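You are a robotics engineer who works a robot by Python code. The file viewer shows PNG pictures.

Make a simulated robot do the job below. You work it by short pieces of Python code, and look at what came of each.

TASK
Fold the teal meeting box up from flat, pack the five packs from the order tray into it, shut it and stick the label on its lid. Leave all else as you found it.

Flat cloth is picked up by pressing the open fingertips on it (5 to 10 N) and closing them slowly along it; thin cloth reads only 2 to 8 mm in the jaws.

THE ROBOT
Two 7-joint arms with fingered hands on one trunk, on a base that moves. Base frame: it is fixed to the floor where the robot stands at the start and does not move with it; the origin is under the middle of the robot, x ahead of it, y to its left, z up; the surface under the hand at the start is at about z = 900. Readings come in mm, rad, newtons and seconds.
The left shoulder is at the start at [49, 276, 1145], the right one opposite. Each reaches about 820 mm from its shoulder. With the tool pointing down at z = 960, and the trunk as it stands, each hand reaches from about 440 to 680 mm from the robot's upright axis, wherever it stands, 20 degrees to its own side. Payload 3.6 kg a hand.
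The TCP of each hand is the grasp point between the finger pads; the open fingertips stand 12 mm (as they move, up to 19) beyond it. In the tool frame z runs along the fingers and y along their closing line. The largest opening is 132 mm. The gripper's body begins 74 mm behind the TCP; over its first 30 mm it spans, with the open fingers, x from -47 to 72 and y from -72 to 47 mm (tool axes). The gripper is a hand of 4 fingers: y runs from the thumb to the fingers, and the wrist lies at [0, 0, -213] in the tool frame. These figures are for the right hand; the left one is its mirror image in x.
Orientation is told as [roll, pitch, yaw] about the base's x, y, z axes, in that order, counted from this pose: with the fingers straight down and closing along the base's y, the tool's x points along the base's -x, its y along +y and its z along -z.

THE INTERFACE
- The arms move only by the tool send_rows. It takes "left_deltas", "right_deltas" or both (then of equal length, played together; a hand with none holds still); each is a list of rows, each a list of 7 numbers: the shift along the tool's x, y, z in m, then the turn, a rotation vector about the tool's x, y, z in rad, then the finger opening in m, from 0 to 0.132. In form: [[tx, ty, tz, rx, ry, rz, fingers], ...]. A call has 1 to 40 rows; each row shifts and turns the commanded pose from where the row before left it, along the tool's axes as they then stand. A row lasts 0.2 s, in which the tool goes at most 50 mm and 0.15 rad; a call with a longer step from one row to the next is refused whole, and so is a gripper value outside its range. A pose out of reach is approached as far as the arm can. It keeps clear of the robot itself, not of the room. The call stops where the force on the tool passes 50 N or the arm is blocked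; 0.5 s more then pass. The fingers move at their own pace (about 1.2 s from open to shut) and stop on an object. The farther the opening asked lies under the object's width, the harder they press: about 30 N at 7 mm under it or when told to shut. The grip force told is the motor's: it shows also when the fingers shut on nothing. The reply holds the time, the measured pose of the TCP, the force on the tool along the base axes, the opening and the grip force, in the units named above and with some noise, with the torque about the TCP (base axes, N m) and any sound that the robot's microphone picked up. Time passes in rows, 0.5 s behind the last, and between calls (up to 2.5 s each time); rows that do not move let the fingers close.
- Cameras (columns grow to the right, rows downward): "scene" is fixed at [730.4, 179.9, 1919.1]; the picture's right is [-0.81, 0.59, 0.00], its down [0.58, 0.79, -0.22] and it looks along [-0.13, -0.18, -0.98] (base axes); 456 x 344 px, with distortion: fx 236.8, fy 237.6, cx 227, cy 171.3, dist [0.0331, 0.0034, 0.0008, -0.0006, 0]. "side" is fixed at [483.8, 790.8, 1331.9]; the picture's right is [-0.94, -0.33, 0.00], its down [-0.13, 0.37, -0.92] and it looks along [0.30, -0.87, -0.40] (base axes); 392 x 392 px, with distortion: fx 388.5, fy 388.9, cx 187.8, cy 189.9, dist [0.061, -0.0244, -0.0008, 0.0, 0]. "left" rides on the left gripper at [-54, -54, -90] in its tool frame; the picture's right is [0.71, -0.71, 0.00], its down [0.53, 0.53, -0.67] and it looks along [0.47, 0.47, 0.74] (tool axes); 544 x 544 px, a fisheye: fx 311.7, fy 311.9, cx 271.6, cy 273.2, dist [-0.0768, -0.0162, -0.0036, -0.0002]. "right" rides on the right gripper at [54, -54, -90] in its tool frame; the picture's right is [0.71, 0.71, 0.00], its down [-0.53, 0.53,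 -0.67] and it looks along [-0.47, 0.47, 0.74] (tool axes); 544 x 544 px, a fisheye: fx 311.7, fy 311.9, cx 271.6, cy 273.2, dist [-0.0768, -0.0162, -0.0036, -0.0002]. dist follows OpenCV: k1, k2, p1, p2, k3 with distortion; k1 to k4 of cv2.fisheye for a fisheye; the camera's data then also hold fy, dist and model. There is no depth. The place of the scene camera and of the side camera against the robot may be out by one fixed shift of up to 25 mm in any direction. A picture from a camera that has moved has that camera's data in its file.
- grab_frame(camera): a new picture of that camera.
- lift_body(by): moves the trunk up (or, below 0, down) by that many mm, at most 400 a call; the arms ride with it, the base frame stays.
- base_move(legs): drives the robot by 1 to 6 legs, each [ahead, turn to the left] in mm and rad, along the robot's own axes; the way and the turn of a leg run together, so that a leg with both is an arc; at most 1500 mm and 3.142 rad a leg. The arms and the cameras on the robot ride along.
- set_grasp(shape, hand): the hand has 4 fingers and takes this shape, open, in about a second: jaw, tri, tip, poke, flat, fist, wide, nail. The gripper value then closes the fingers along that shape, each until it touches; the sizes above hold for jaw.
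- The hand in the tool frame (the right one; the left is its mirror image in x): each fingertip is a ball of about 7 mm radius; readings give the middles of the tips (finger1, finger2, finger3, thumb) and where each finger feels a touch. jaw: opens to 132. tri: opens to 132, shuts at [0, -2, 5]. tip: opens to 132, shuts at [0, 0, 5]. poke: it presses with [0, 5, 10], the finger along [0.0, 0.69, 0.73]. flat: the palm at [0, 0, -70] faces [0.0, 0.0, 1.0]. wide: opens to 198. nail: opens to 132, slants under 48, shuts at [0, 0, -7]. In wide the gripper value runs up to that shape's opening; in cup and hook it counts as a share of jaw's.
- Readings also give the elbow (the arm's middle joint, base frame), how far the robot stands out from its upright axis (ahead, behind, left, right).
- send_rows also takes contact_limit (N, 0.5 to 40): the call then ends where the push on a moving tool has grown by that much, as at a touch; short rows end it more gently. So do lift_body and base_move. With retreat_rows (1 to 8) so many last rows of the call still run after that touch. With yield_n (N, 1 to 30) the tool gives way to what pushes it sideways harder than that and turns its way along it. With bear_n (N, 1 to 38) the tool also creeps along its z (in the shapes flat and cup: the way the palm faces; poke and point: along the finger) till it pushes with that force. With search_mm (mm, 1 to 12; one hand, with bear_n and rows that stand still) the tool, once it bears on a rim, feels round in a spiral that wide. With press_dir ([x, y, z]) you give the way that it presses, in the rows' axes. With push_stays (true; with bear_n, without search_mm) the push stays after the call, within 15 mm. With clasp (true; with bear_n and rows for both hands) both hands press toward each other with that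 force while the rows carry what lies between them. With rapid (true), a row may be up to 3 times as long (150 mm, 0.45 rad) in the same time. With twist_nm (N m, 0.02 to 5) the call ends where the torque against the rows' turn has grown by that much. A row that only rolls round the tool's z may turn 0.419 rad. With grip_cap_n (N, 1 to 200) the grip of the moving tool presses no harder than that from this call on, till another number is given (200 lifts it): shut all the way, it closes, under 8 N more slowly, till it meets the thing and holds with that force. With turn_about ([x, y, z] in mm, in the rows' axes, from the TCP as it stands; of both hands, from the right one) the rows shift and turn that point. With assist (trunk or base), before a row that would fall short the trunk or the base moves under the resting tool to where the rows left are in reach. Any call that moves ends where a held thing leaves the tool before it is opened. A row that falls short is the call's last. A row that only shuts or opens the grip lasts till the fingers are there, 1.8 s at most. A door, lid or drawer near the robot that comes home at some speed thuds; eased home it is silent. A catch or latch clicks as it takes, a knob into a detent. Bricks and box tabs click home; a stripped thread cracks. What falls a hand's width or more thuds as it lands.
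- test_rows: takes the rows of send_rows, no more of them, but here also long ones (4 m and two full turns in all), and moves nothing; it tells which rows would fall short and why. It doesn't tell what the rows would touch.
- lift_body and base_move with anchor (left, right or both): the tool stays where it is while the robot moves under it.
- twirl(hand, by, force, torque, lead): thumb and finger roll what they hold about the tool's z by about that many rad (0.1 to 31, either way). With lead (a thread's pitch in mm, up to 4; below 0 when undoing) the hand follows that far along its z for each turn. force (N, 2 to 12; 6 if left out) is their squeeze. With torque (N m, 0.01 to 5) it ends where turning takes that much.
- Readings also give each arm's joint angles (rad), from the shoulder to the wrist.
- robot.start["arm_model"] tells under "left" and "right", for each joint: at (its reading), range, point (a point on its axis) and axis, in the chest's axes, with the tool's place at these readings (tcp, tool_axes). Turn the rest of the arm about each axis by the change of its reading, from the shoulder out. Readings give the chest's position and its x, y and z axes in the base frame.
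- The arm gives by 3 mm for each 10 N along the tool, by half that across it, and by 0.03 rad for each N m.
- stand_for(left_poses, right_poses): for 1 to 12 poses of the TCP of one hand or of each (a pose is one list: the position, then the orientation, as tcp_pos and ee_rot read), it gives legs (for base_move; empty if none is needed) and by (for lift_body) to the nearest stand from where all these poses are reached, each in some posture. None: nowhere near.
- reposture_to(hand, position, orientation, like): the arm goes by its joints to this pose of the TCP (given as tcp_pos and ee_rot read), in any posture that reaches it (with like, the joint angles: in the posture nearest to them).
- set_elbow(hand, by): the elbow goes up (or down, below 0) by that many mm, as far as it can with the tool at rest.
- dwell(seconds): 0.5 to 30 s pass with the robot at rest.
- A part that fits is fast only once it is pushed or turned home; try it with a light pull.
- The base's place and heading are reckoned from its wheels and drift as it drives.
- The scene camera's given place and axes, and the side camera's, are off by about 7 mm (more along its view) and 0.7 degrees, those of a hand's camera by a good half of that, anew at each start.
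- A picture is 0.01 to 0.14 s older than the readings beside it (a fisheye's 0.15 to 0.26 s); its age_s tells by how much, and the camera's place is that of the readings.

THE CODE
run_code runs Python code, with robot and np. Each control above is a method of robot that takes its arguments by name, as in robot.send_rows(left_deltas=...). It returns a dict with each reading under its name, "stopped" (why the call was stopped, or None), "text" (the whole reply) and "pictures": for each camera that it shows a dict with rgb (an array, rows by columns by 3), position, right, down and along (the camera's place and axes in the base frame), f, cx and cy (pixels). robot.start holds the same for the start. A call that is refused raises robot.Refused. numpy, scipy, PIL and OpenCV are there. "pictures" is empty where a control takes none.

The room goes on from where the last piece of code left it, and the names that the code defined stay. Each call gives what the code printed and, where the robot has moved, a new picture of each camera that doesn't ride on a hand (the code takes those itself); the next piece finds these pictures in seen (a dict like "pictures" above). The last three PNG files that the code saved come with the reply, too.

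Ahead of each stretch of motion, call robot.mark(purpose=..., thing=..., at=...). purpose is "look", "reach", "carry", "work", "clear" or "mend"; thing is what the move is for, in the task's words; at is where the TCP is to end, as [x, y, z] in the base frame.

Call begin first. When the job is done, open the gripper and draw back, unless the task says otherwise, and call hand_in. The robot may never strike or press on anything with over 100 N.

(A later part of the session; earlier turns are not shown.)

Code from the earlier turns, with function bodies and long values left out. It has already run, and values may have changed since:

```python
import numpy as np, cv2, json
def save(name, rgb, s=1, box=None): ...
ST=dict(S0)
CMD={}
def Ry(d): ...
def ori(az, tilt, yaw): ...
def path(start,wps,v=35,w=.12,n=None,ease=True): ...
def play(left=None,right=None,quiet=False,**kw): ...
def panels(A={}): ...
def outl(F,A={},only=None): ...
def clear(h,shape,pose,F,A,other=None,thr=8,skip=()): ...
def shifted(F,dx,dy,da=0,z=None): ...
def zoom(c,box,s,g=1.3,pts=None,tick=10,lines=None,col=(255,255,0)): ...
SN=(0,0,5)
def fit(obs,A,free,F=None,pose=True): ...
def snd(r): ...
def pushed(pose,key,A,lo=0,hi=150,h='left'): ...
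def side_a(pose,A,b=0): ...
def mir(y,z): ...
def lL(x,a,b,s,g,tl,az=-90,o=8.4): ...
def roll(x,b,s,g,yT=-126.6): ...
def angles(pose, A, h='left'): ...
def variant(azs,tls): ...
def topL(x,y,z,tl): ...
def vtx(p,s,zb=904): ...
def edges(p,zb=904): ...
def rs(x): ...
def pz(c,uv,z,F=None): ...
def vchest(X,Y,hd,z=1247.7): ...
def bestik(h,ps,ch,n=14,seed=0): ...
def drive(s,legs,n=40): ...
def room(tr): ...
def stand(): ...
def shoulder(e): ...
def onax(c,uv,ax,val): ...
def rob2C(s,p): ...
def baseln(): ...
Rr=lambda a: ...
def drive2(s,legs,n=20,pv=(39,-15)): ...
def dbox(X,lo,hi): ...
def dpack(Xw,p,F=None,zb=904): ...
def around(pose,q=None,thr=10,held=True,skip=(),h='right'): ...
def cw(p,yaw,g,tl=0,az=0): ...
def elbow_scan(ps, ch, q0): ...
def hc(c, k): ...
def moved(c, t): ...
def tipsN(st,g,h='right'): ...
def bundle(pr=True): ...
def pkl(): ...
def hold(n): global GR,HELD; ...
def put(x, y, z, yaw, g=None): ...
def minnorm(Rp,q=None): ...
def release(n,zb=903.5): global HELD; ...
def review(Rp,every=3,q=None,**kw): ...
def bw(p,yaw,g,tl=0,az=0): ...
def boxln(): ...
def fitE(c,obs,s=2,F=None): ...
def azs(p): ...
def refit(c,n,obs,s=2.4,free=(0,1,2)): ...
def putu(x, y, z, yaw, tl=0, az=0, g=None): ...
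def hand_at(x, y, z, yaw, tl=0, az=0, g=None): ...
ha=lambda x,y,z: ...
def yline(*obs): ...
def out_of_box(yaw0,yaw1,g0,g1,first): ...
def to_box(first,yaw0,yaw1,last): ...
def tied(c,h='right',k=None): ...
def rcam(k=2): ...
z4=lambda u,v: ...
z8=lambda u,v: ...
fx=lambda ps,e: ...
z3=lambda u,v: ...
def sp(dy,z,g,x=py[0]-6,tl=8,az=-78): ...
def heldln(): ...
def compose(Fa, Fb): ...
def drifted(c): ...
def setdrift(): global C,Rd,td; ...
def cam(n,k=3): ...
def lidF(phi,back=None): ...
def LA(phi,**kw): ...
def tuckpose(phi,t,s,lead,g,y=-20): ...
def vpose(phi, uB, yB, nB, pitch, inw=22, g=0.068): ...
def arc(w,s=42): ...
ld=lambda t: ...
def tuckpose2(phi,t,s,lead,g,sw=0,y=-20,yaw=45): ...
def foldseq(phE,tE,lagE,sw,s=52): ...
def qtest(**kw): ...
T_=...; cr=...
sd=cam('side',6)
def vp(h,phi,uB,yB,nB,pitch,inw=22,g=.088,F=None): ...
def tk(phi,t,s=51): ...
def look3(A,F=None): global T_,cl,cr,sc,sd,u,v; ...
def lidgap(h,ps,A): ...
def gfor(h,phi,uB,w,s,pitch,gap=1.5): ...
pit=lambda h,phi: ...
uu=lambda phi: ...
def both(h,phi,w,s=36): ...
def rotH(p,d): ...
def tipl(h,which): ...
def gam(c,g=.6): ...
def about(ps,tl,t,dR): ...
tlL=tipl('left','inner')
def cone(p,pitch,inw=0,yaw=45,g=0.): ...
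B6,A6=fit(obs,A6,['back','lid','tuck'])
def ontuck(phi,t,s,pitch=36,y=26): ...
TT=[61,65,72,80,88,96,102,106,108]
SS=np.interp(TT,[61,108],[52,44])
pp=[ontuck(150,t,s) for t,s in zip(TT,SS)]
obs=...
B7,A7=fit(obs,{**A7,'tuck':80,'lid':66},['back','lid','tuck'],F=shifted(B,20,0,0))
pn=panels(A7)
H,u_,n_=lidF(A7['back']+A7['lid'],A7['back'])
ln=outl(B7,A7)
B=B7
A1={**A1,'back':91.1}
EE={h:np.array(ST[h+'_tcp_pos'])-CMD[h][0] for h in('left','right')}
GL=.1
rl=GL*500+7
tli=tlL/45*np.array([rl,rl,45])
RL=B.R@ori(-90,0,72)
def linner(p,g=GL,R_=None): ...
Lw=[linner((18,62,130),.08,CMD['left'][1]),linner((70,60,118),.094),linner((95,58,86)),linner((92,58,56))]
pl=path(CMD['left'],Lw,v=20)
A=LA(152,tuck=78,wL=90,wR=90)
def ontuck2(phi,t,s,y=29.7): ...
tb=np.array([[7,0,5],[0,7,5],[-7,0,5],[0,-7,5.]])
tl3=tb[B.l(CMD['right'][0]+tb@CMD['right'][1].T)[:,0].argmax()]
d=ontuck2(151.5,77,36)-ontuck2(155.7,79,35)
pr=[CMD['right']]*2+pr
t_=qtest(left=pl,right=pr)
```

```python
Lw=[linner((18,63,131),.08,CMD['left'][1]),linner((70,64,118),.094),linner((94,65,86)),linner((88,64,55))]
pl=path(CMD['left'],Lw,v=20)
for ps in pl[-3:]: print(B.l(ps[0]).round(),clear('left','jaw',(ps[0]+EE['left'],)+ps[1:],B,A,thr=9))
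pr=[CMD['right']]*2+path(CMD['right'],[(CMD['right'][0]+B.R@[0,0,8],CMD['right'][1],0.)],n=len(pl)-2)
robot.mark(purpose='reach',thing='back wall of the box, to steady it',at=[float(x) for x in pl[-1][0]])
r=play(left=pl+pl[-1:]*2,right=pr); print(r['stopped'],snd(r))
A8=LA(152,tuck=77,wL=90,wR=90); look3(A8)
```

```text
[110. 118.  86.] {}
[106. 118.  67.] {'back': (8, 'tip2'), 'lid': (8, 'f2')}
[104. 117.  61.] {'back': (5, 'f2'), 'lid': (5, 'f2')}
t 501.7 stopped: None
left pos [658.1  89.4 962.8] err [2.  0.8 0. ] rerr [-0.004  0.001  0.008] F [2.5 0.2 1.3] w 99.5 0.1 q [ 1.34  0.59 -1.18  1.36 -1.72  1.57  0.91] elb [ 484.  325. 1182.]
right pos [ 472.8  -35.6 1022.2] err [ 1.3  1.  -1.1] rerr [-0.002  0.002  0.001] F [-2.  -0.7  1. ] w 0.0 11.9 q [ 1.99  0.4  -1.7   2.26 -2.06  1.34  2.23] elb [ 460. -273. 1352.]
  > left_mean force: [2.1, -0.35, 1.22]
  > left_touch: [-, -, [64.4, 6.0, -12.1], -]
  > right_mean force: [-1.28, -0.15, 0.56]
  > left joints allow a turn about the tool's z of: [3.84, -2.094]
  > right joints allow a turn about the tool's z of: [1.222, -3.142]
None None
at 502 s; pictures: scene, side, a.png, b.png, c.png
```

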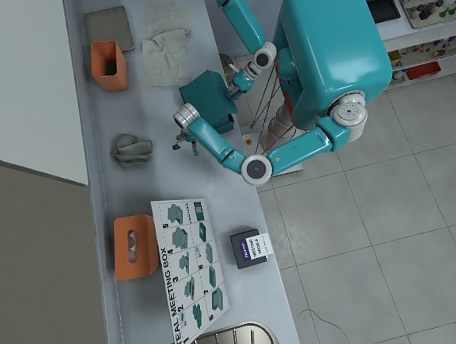

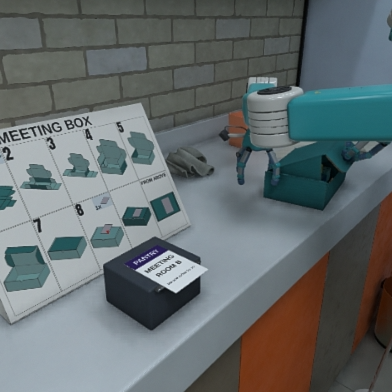

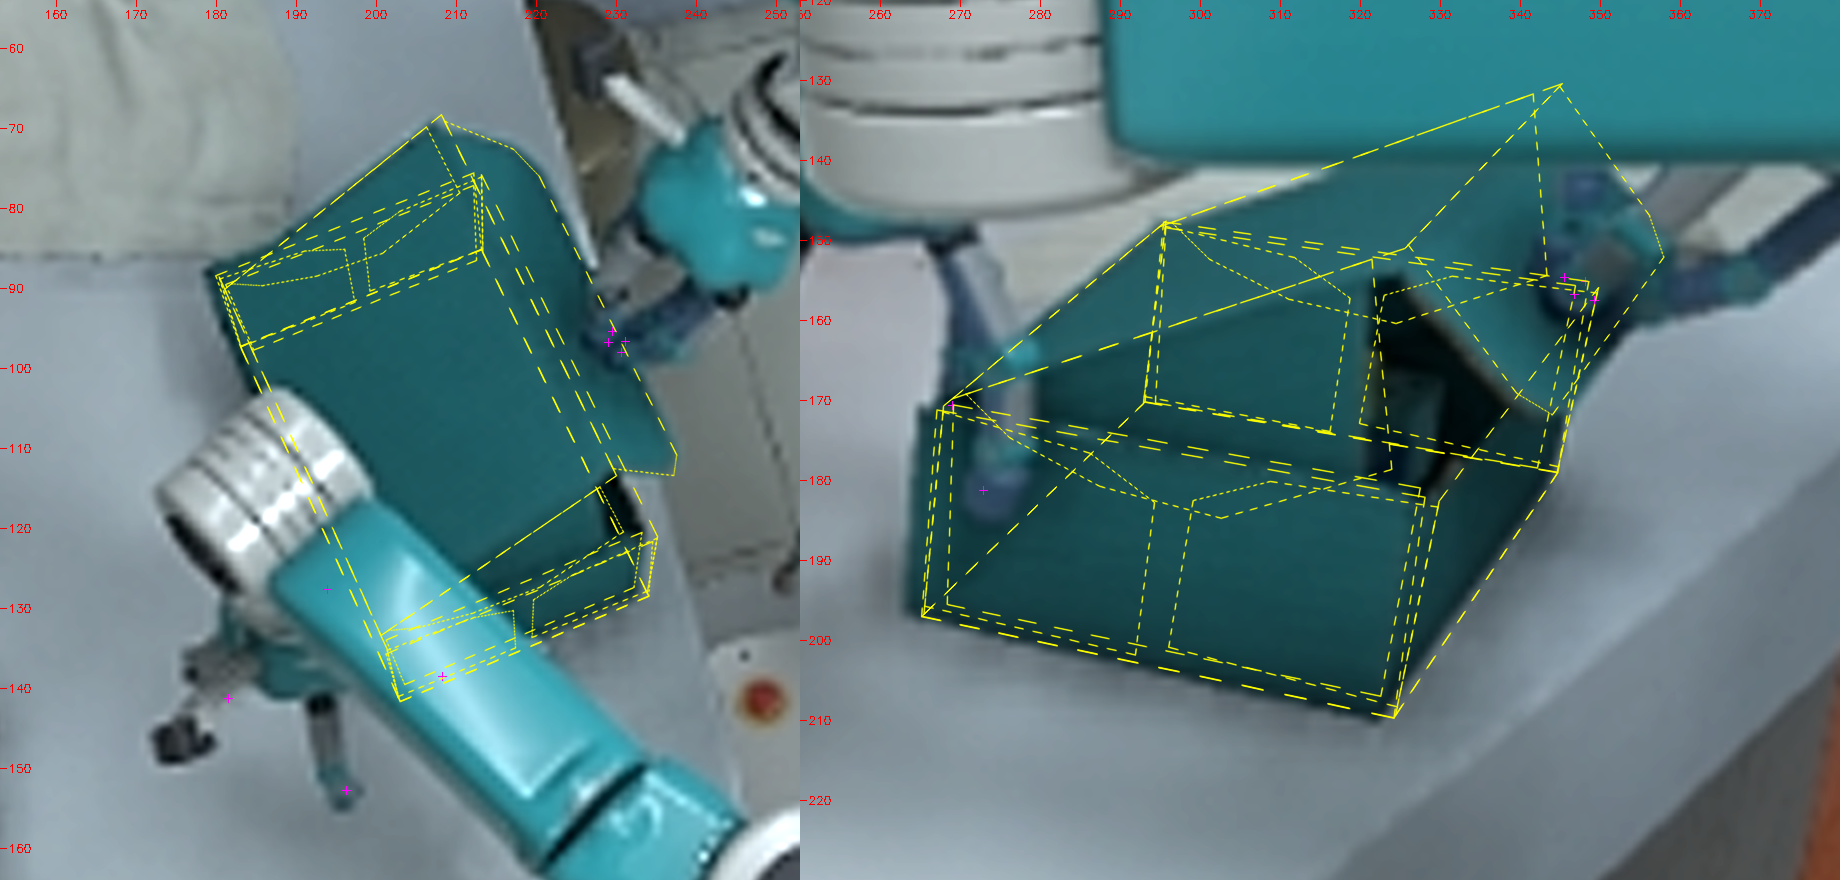

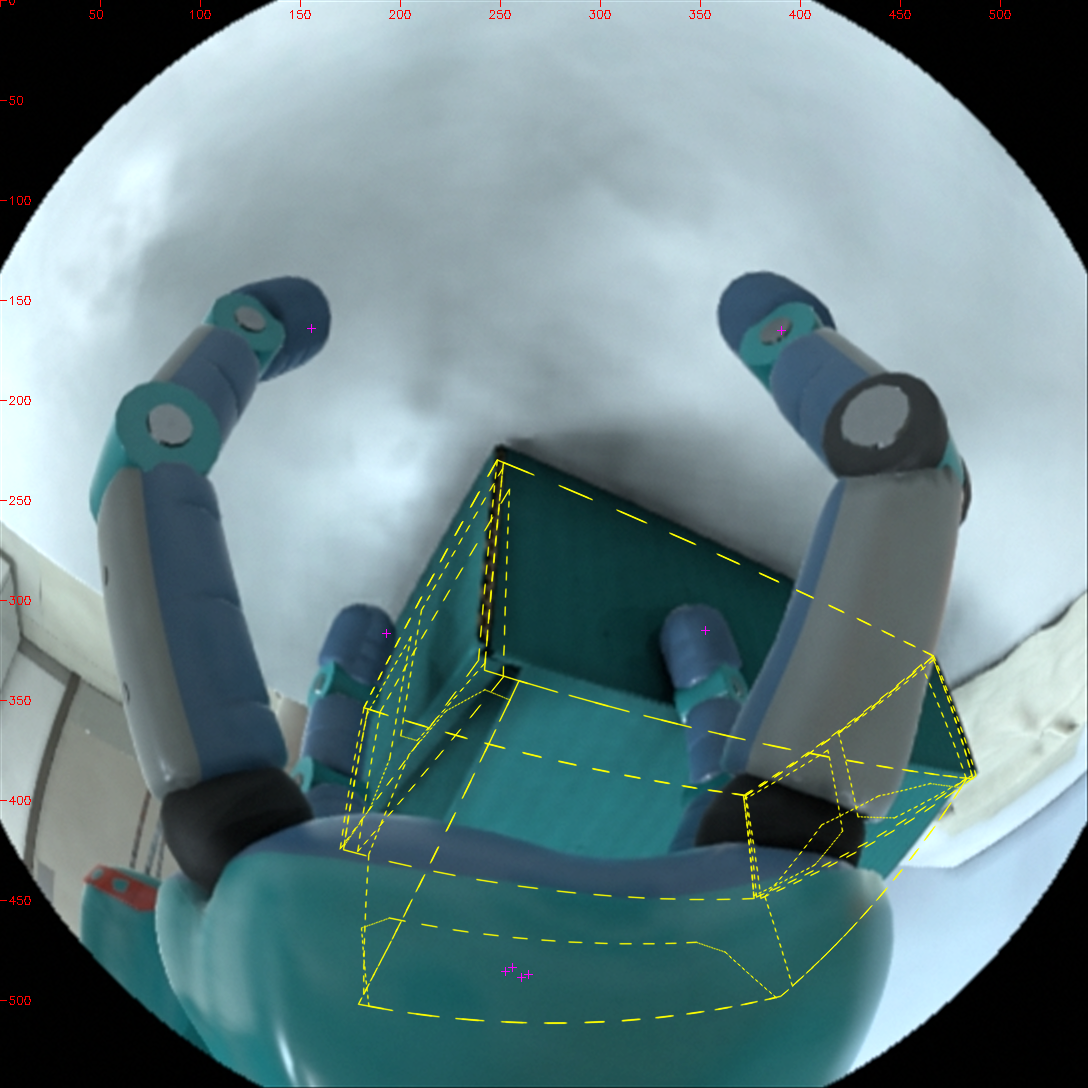

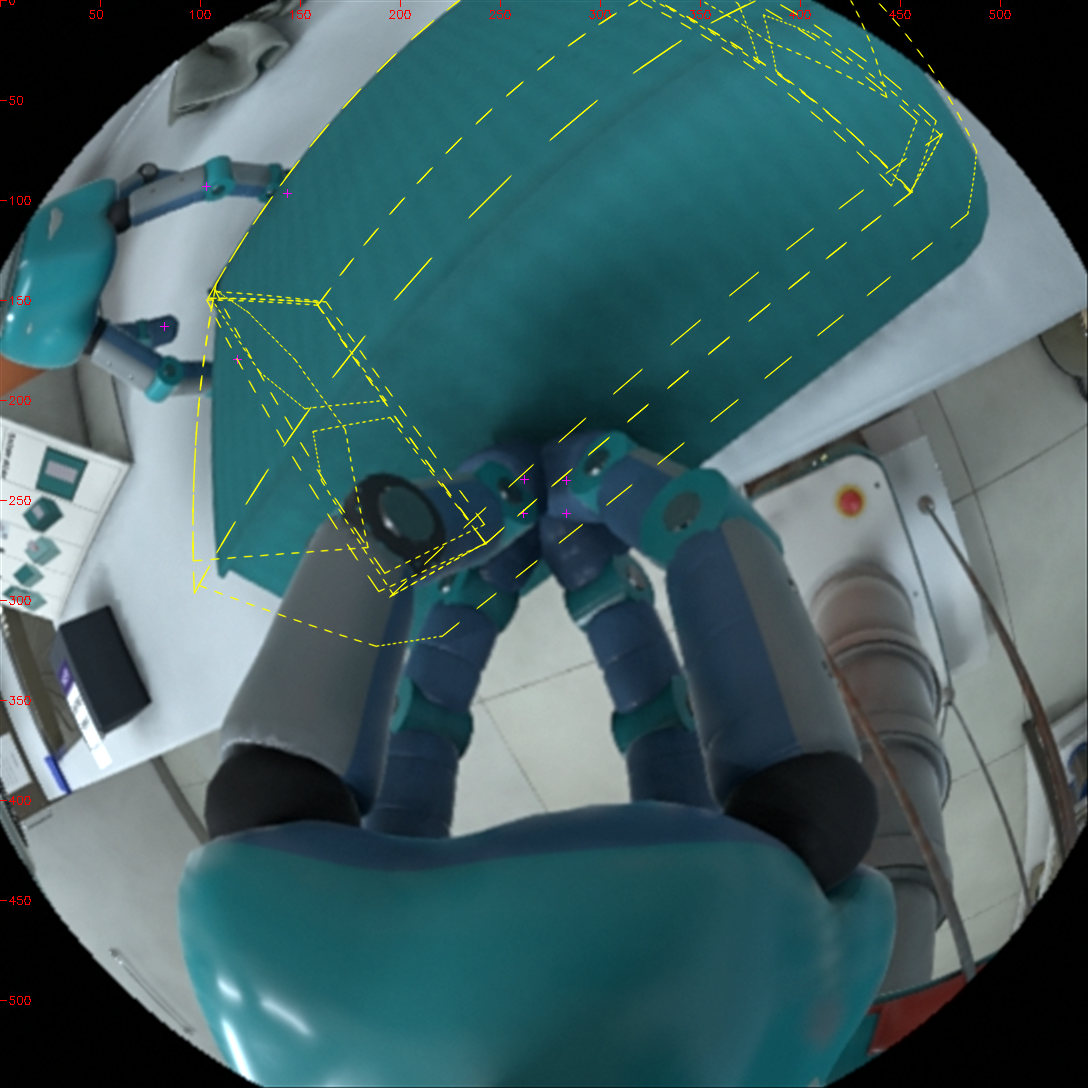

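```python
obs=[('d',905,612,'outL',1),('d',1385,718,'outL',0),('d',920,408,'outL',2),('d',1435,497,'front',3),('d',1400,272,'lid',2),('d',1372,280,'wL',5),('d',1365,460,'wL',(4,5)),('d',1465,355,'tuck',(4,5)),('d',1555,420,'tuck',3),('d',1610,350,'tuck',(2,3)),('d',1300,180,'lid',(0,1)),('d',1510,530,'floor',(0,3)),
('r',220,575,'lid',2),('r',212,440,'lid',(2,3)),('r',870,335,'tuck',(2,3)),('r',740,445,'tuck',(2,3)),('r',350,100,'lid',(0,3)),('r',255,588,'tuck',(4,5)),
('l',502,446,'outL',1),('l',520,668,'lid',3),('l',975,772,'back',1),('l',700,535,'back',(0,3)),('l',935,655,'back',0),('l',478,760,'lid',(2,3)),('l',905,845,'lid',(0,1)),
('s',440,125,'lid',1),('s',205,270,'outR',2),('s',640,375,'tuck',(2,3)),('s',560,205,'tuck',(2,3))]
B8,A8=fit(obs,{**A8,'tuck':70},['back','lid','tuck'],F=shifted(B,5,0,0))
pn=panels(A8); print(pn['lid'][:2].round(1),pn['tuck'][:3].round(1))
ph=A8['back']+A8['lid']; H,u_,n_=lidF(ph,A8['back']); a=np.radians(ph+A8['tuck']); d=np.array([np.cos(a),0,np.sin(a)]); no=np.array([np.sin(a),0,-np.cos(a)])
for t in B8.l(T_): print(t.round(1),np.round([(t-H-151*u_)@d,(t-H-151*u_)@no],1))
ln=outl(B8,A8); save('a.png',zoom(gam(sd),(255,125,375,220),10,lines=ln,pts=T_))
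```

```text
shift [-1.7  0.1 -0.3] {'back': 90.6, 'lid': 65.1, 'tuck': 68.0} C [578.4 -45.  902. ] 10.1
res [[1.2, 0.3], [-1.1, -0.6], [1.2, -0.2], [-2.2, 0.3], [-0.1, 0.9], [-1.3, 1.1], [-1.1, 0.0], [-1.5, 0.0], [2.2, 2.4], [2.0, 0.0], [-0.5, 0.0], [-0.3, 0.0], [-0.7, 2.4], [2.0, 0.0], [-1.6, 0.0], [-2.9, 0.0], [-2.7, 0.0], [0.9, 0.0], [0.4, 1.1], [1.9, 0.4], [1.4, 1.2], [0.4, 0.0], [0.1, -1.9], [-1.0, 0.0], [6.4, 0.0], [1.6, 0.1], [2.1, 2.6], [1.4, 0.0], [0.5, 0.0]]
[[  75.2 -108.    74. ]
 [ -62.4 -108.   136.2]] [[ -62.4 -104.   136.2]
 [-101.5 -102.    98.9]
 [-110.9  -88.    89.9]]
[118.9 172.5  55.8] [ -75.6 -183.3]
[ 48.8 134.7  55.5] [ -24.7 -135.1]
[86.  65.1 55.1] [ -51.4 -161.1]
[156.1 100.8  55.8] [-102.5 -209. ]
[-99.3  21.5 115.9] [40.7 10.8]
[-103.8   27.4  112. ] [46.6 11.1]
[-98.7  33.5 115.2] [40.7  9.9]
[-94.1  27.3 118.2] [35.4  8.9]
at 502 s; pictures: a.png
```

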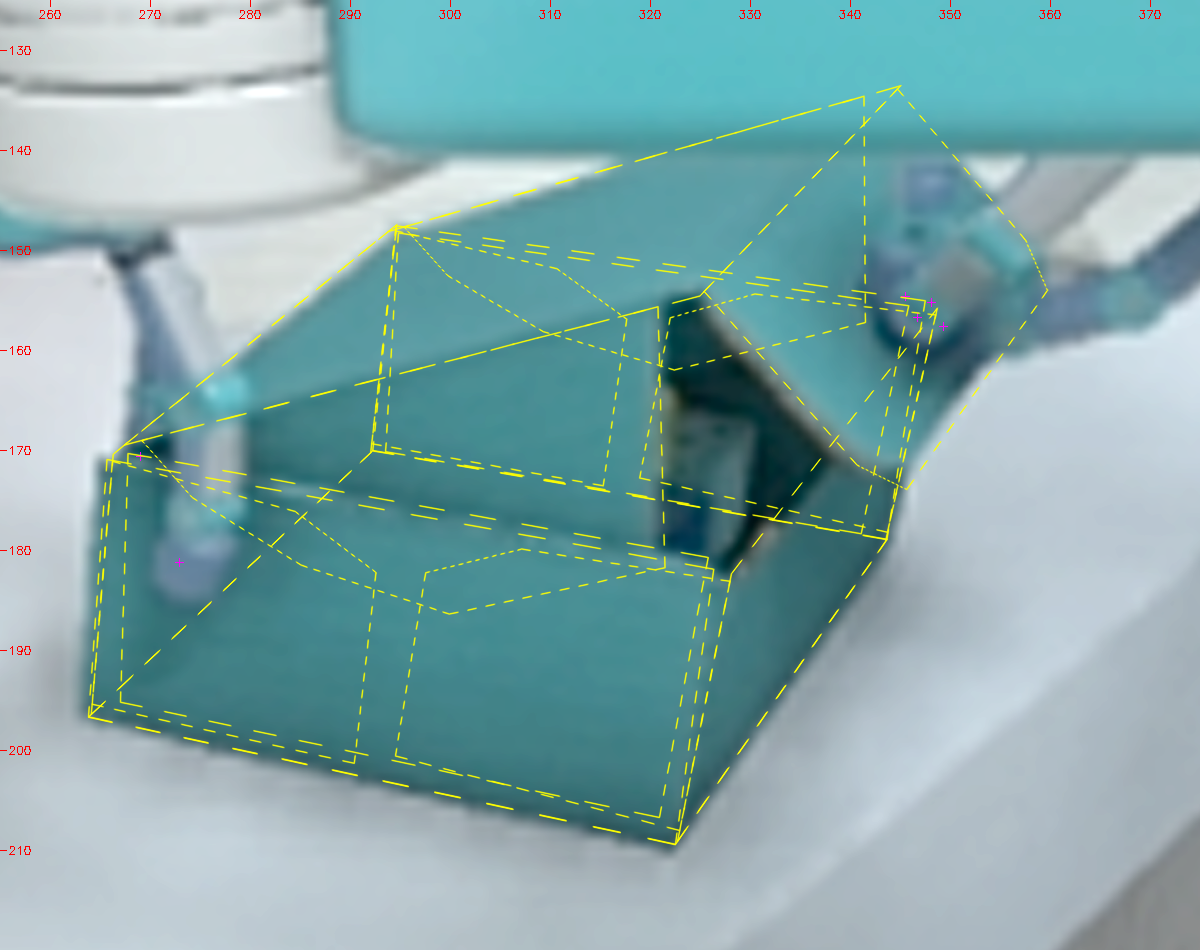

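```python
B=B8; A1={**A1,'back':90.6}
EE={h:np.array(ST[h+'_tcp_pos'])-CMD[h][0] for h in('left','right')}
p00=ontuck2(155.7,68,35.4); print(p00.round(1))
seq=[(155.2,71),(154.2,77),(153,84),(152,91),(151.2,98),(150.7,104),(150.5,108),(150.5,110)]
pr=[(CMD['right'][0]+B.R@(ontuck2(a,t,35.4)-p00),CMD['right'][1],0.) for a,t in seq]
print([ontuck2(a,t,35.4).round(1).tolist() for a,t in seq])
robot.mark(purpose='work',thing='tuck flap of the box lid',at=[float(x) for x in pr[-1][0]])
r=play(right=pr+pr[-1:]*2,contact_limit=14); print(r['stopped'],snd(r))
A9=LA(151,tuck=106,wL=90,wR=90); look3(A9)
```

```text
[-93.8  29.7 117.8]
[[-92.4, 29.7, 117.6], [-89.5, 29.7, 117.4], [-85.6, 29.7, 117.4], [-81.7, 29.7, 117.2], [-77.5, 29.7, 116.6], [-73.9, 29.7, 116.0], [-71.5, 29.7, 115.3], [-70.3, 29.7, 114.8]]
t 503.9 stopped: None
left pos [658.1  89.5 962.9] err [2.  0.9 0.1] rerr [-0.002  0.002  0.009] F [4.1 2.  1. ] w 100.4 0.1 q [ 1.34  0.58 -1.18  1.36 -1.71  1.57  0.91] elb [ 484.  325. 1182.]
right pos [ 495.8  -31.2 1019.8] err [ 1.2  1.2 -0.6] rerr [-0.004  0.004  0.003] F [-5.3 -1.9  2.2] w 0.0 12.1 q [ 1.96  0.42 -1.72  2.2  -2.07  1.3   2.16] elb [ 464. -279. 1346.]
  > left_mean force: [4.22, -0.56, 0.4]
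  > left_touch: [-, -, [64.1, 6.5, -12.1], -]
  > right_mean force: [-5.65, 1.01, 2.2]
  > right joints allow a turn about the tool's z of: [1.396, -2.967]
None None
at 504 s; pictures: scene, side, a.png, b.png, c.png
```

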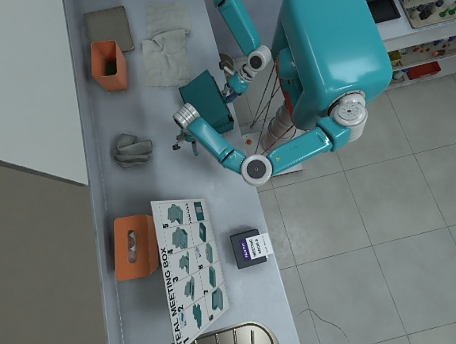

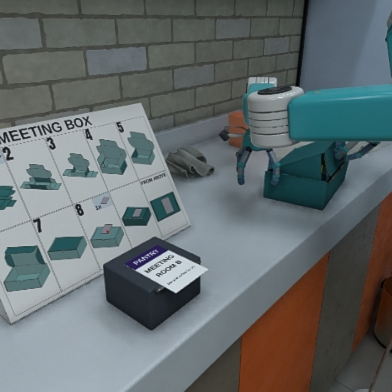

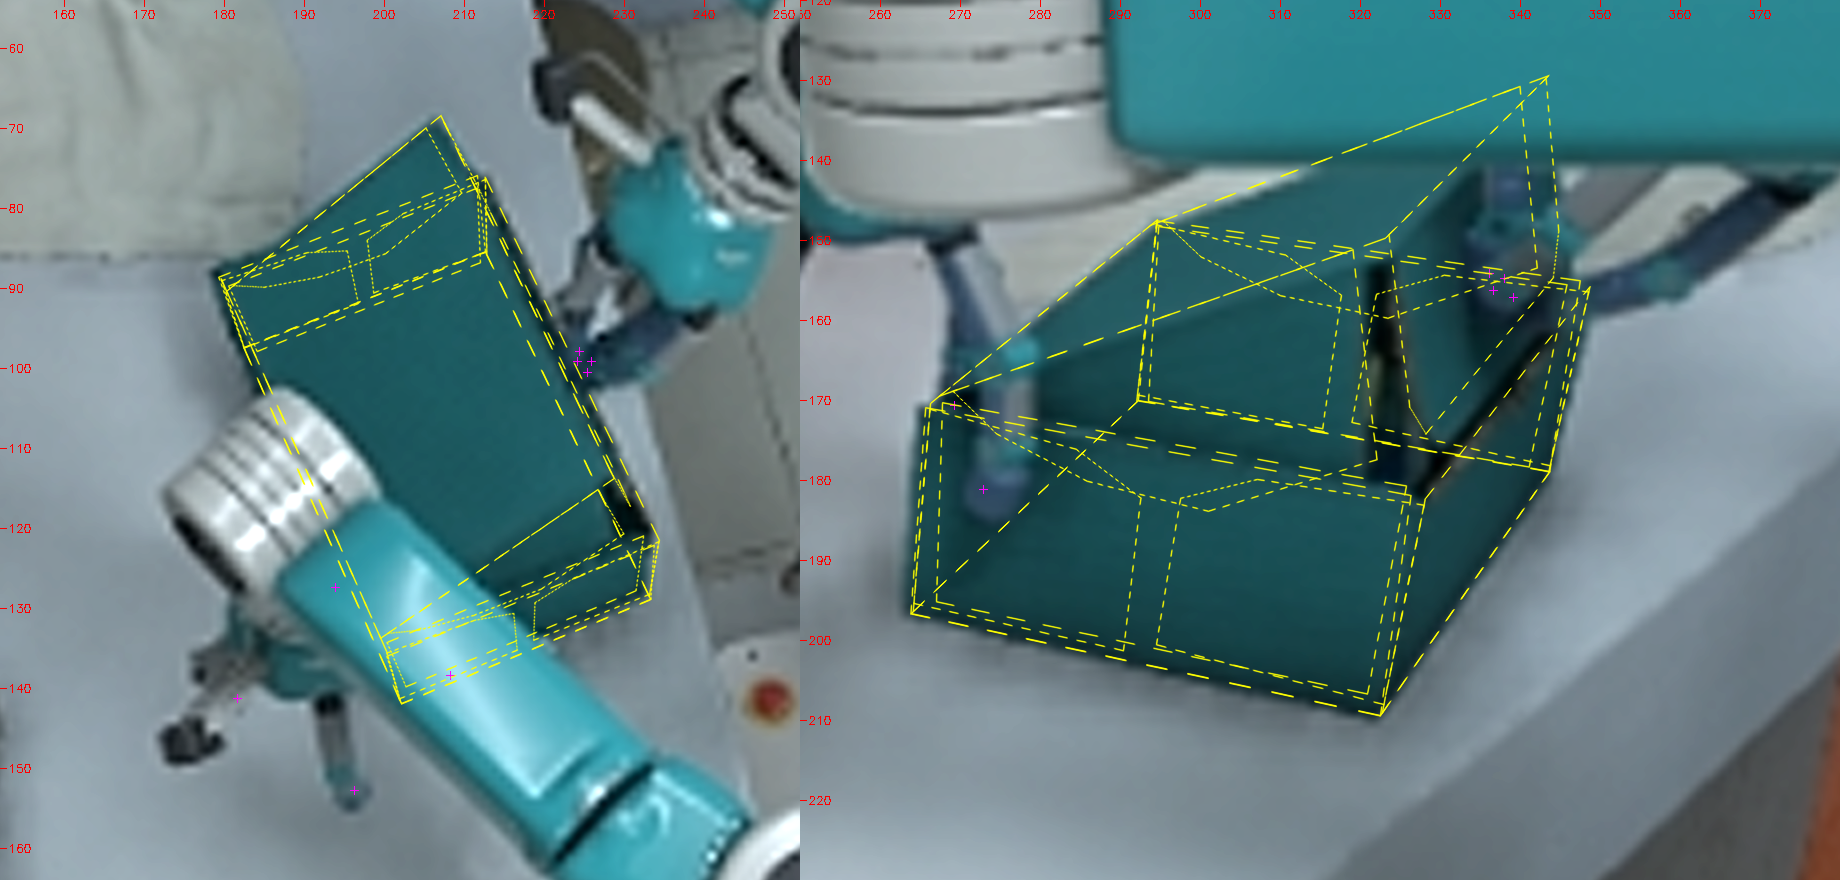

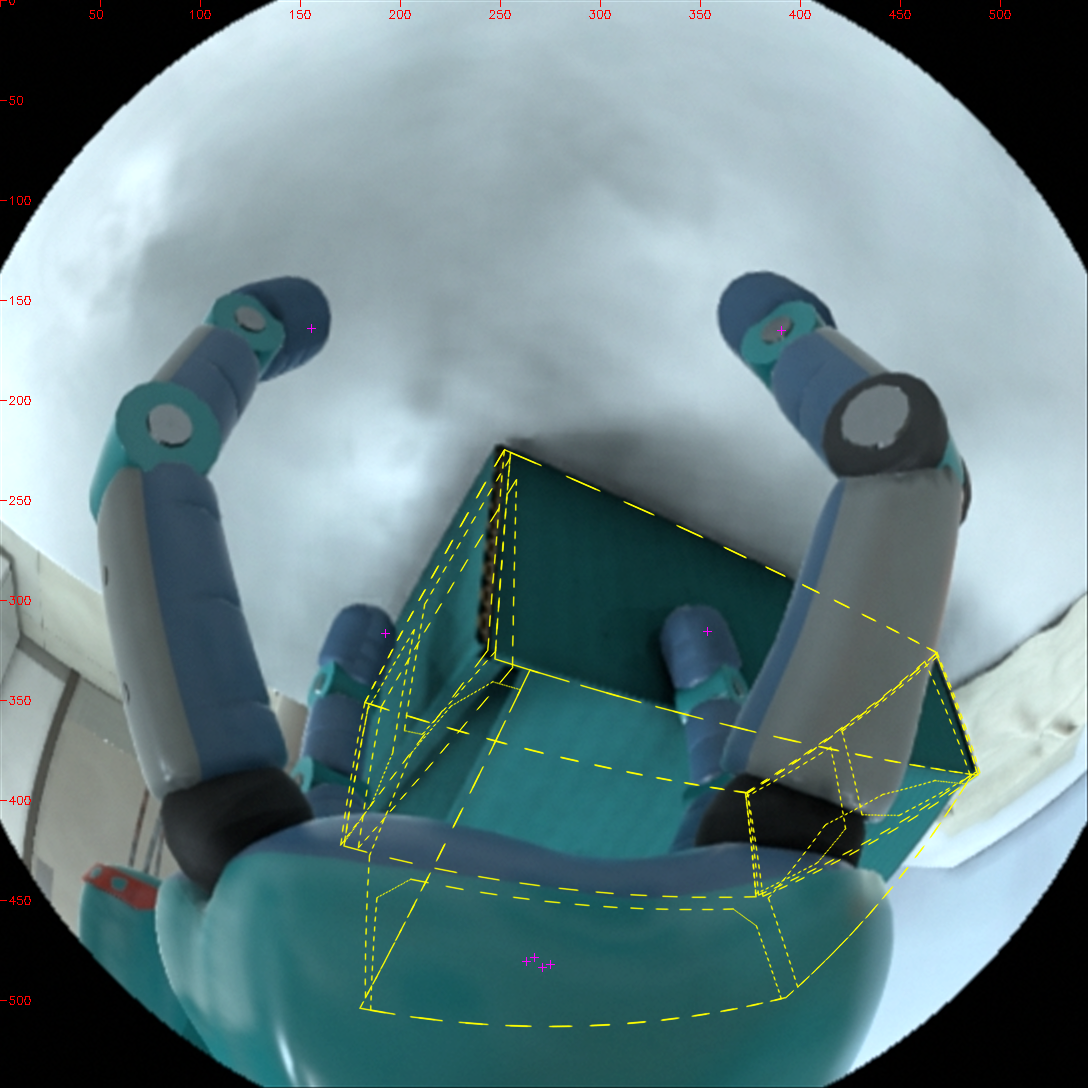

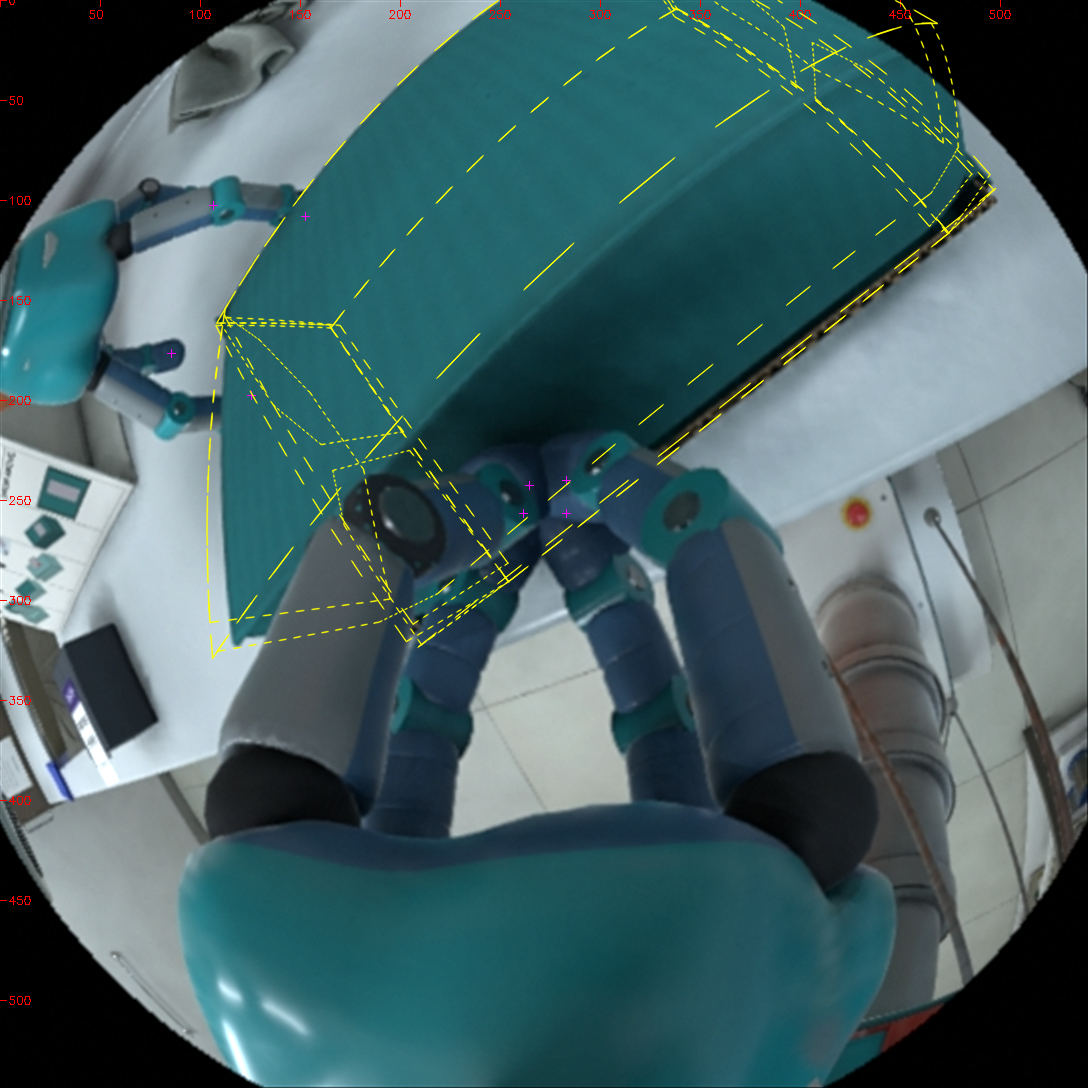

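```python
p,R,g=CMD['right']; t0=p+R@tl3; print(B.l(t0).round(1))
pr=[(rotH(t0,d)+B.R@[dx,0,0]-R@tl3,R,0.) for d,dx in((.3,1.2),(1.4,1.8),(3,1.8),(5,1.4),(7,.8),(9,0),(10.4,-.6),(11,-1))]
print([B.l(x[0]+R@tl3).round(1).tolist() for x in pr])
print(clear('right','jaw',pr[-1],B,LA(165,tuck=103,wL=90,wR=90),thr=12))
robot.mark(purpose='work',thing='lid and tuck flap of the box',at=[float(x) for x in pr[-1][0]])
r=play(right=pr+pr[-1:]*2,contact_limit=10); print(r['stopped'],snd(r))
A9=LA(164,tuck=103,wL=90,wR=90); look3(A9)
```

```text
[-71.7  26.8 118.5]
[[-70.8, 26.8, 117.7], [-71.0, 26.8, 114.9], [-72.1, 26.8, 110.7], [-73.7, 26.8, 105.5], [-75.3, 26.8, 100.2], [-76.9, 26.8, 95.0], [-78.0, 26.8, 91.2], [-78.5, 26.8, 89.6]]
{'front': (6, 'tip1'), 'lid': (7, 'f3'), 'tuck': (-1, 'tip3')}
t 506.1 stopped: None
left pos [658.2  89.5 962.7] err [ 2.1  0.9 -0.1] rerr [-0.004  0.002  0.009] F [4.3 0.8 0.2] w 100.3 0.0 q [ 1.33  0.58 -1.18  1.35 -1.72  1.57  0.9 ] elb [ 484.  325. 1182.]
right pos [488.  -32.8 992.1] err [0.1 0.9 0.5] rerr [-0.002  0.002  0.001] F [-2.7 -0.9  1.2] w 0.0 11.8 q [ 1.92  0.36 -1.77  2.2  -2.15  1.31  2.23] elb [ 466. -272. 1327.]
  > left_mean force: [3.77, -0.38, 0.36]
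  > left_touch: [-, -, [64.3, 6.0, -12.2], -]
  > right_mean force: [-4.2, 0.86, 1.89]
  > right joints allow a turn about the tool's z of: [1.396, -1.571]
None None
at 506 s; pictures: scene, side, a.png, b.png, c.png
```

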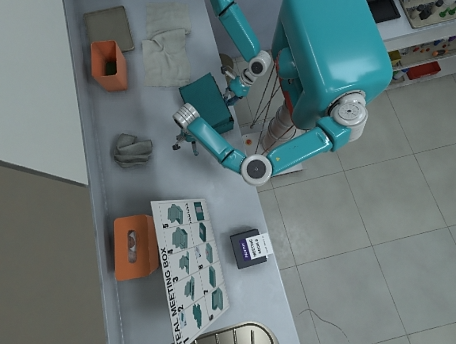

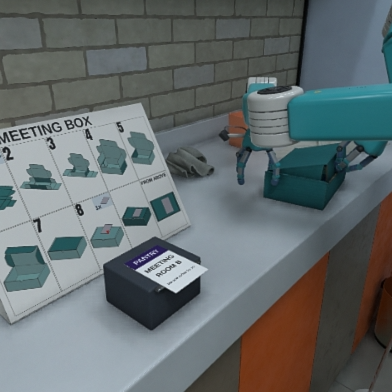

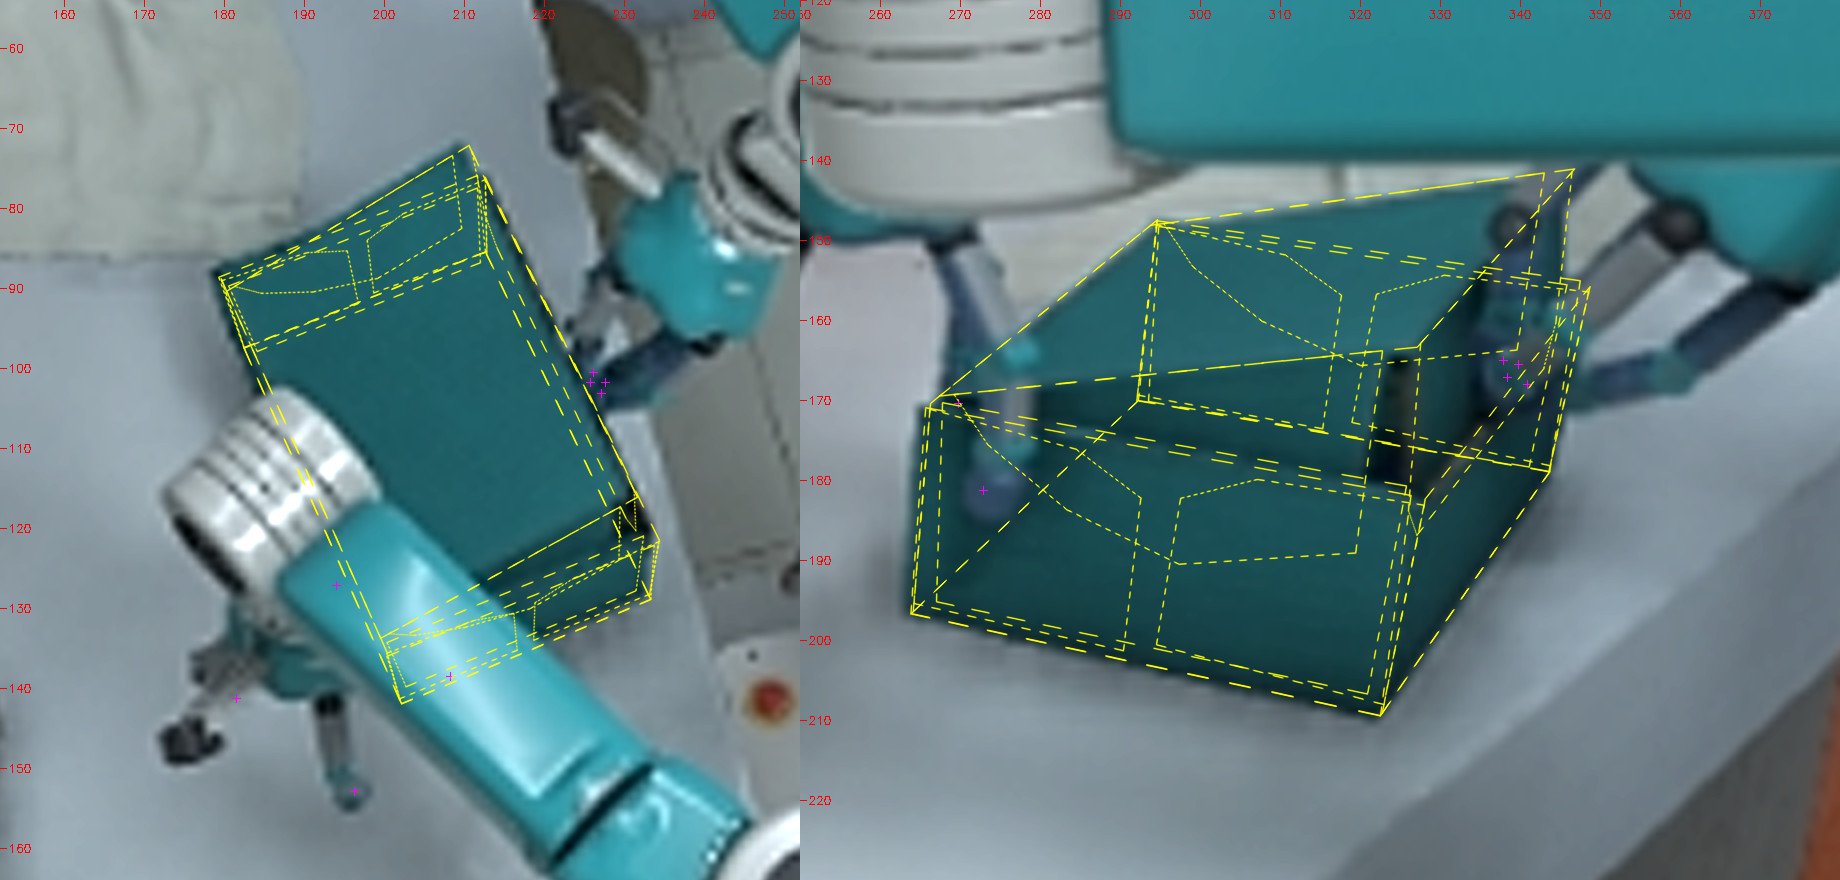

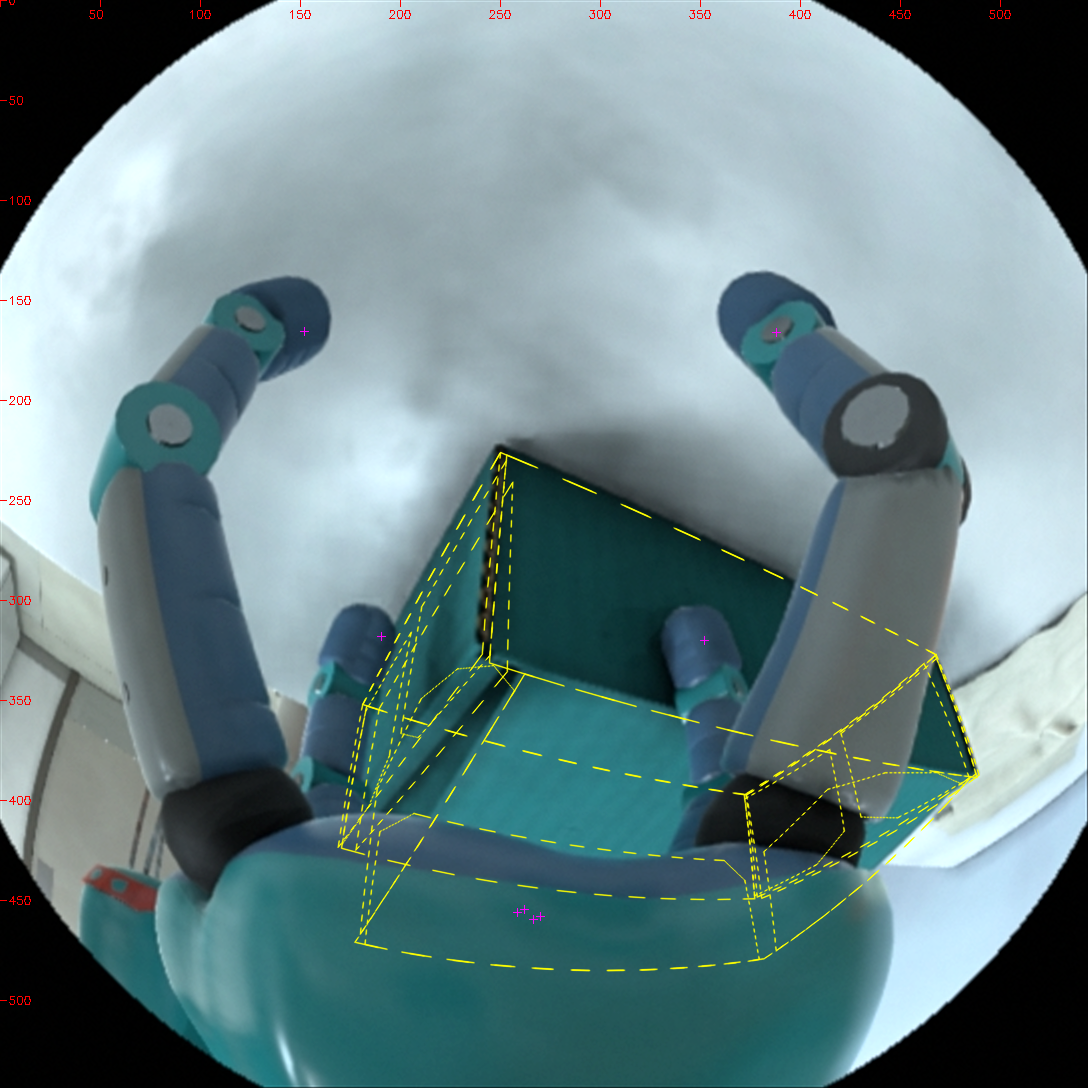

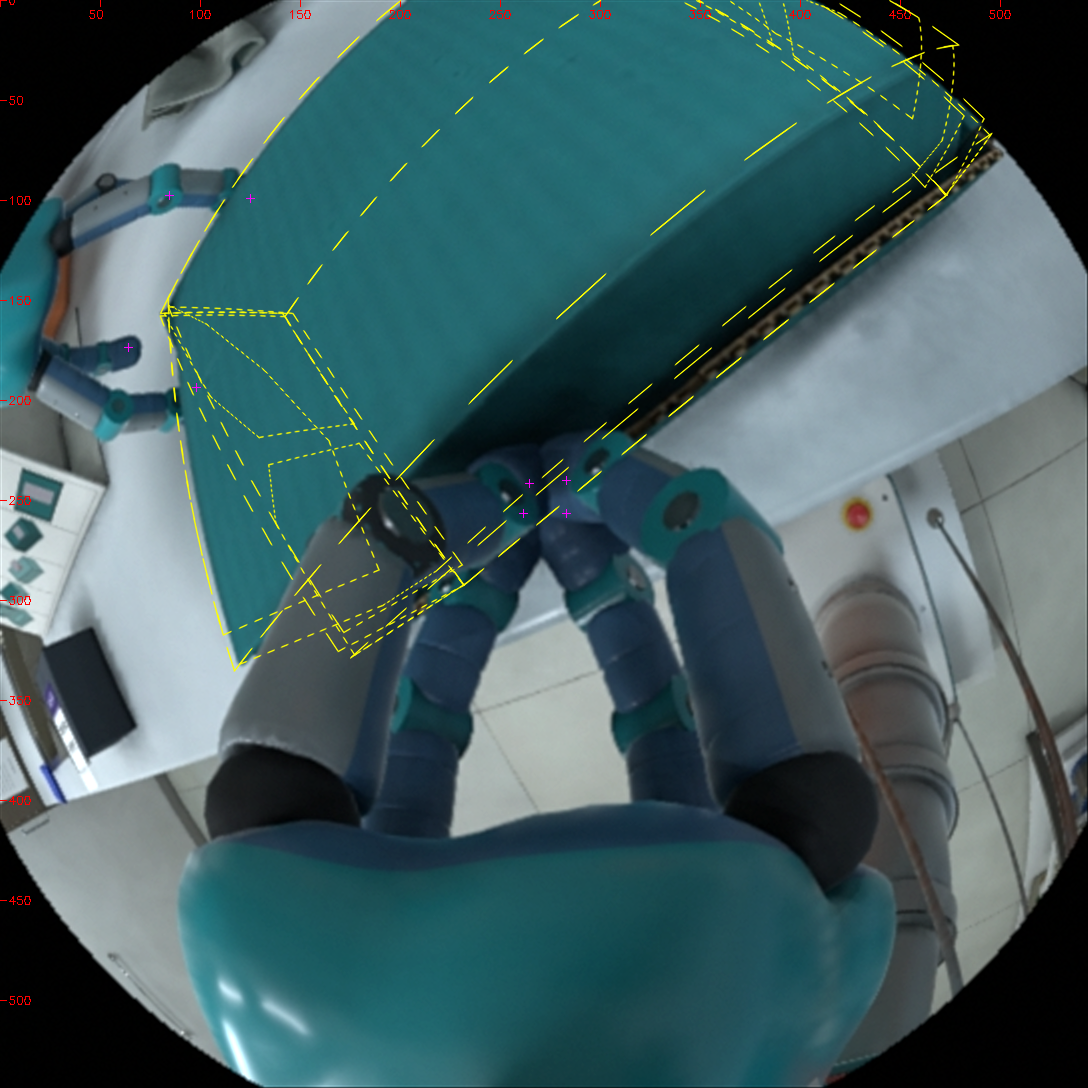

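```python
sc=cam('scene',10); sd=cam('side',10)
save('a.png',zoom(sc,(222,220,282,275),16,tick=5)); save('b.png',zoom(sd,(95,228,220,338),8,tick=10)); save('c.png',zoom(sd,(0,150,190,320),5,tick=10))
```

```text
(c, uv, z)
at 506 s; pictures: a.png, b.png, c.png
```

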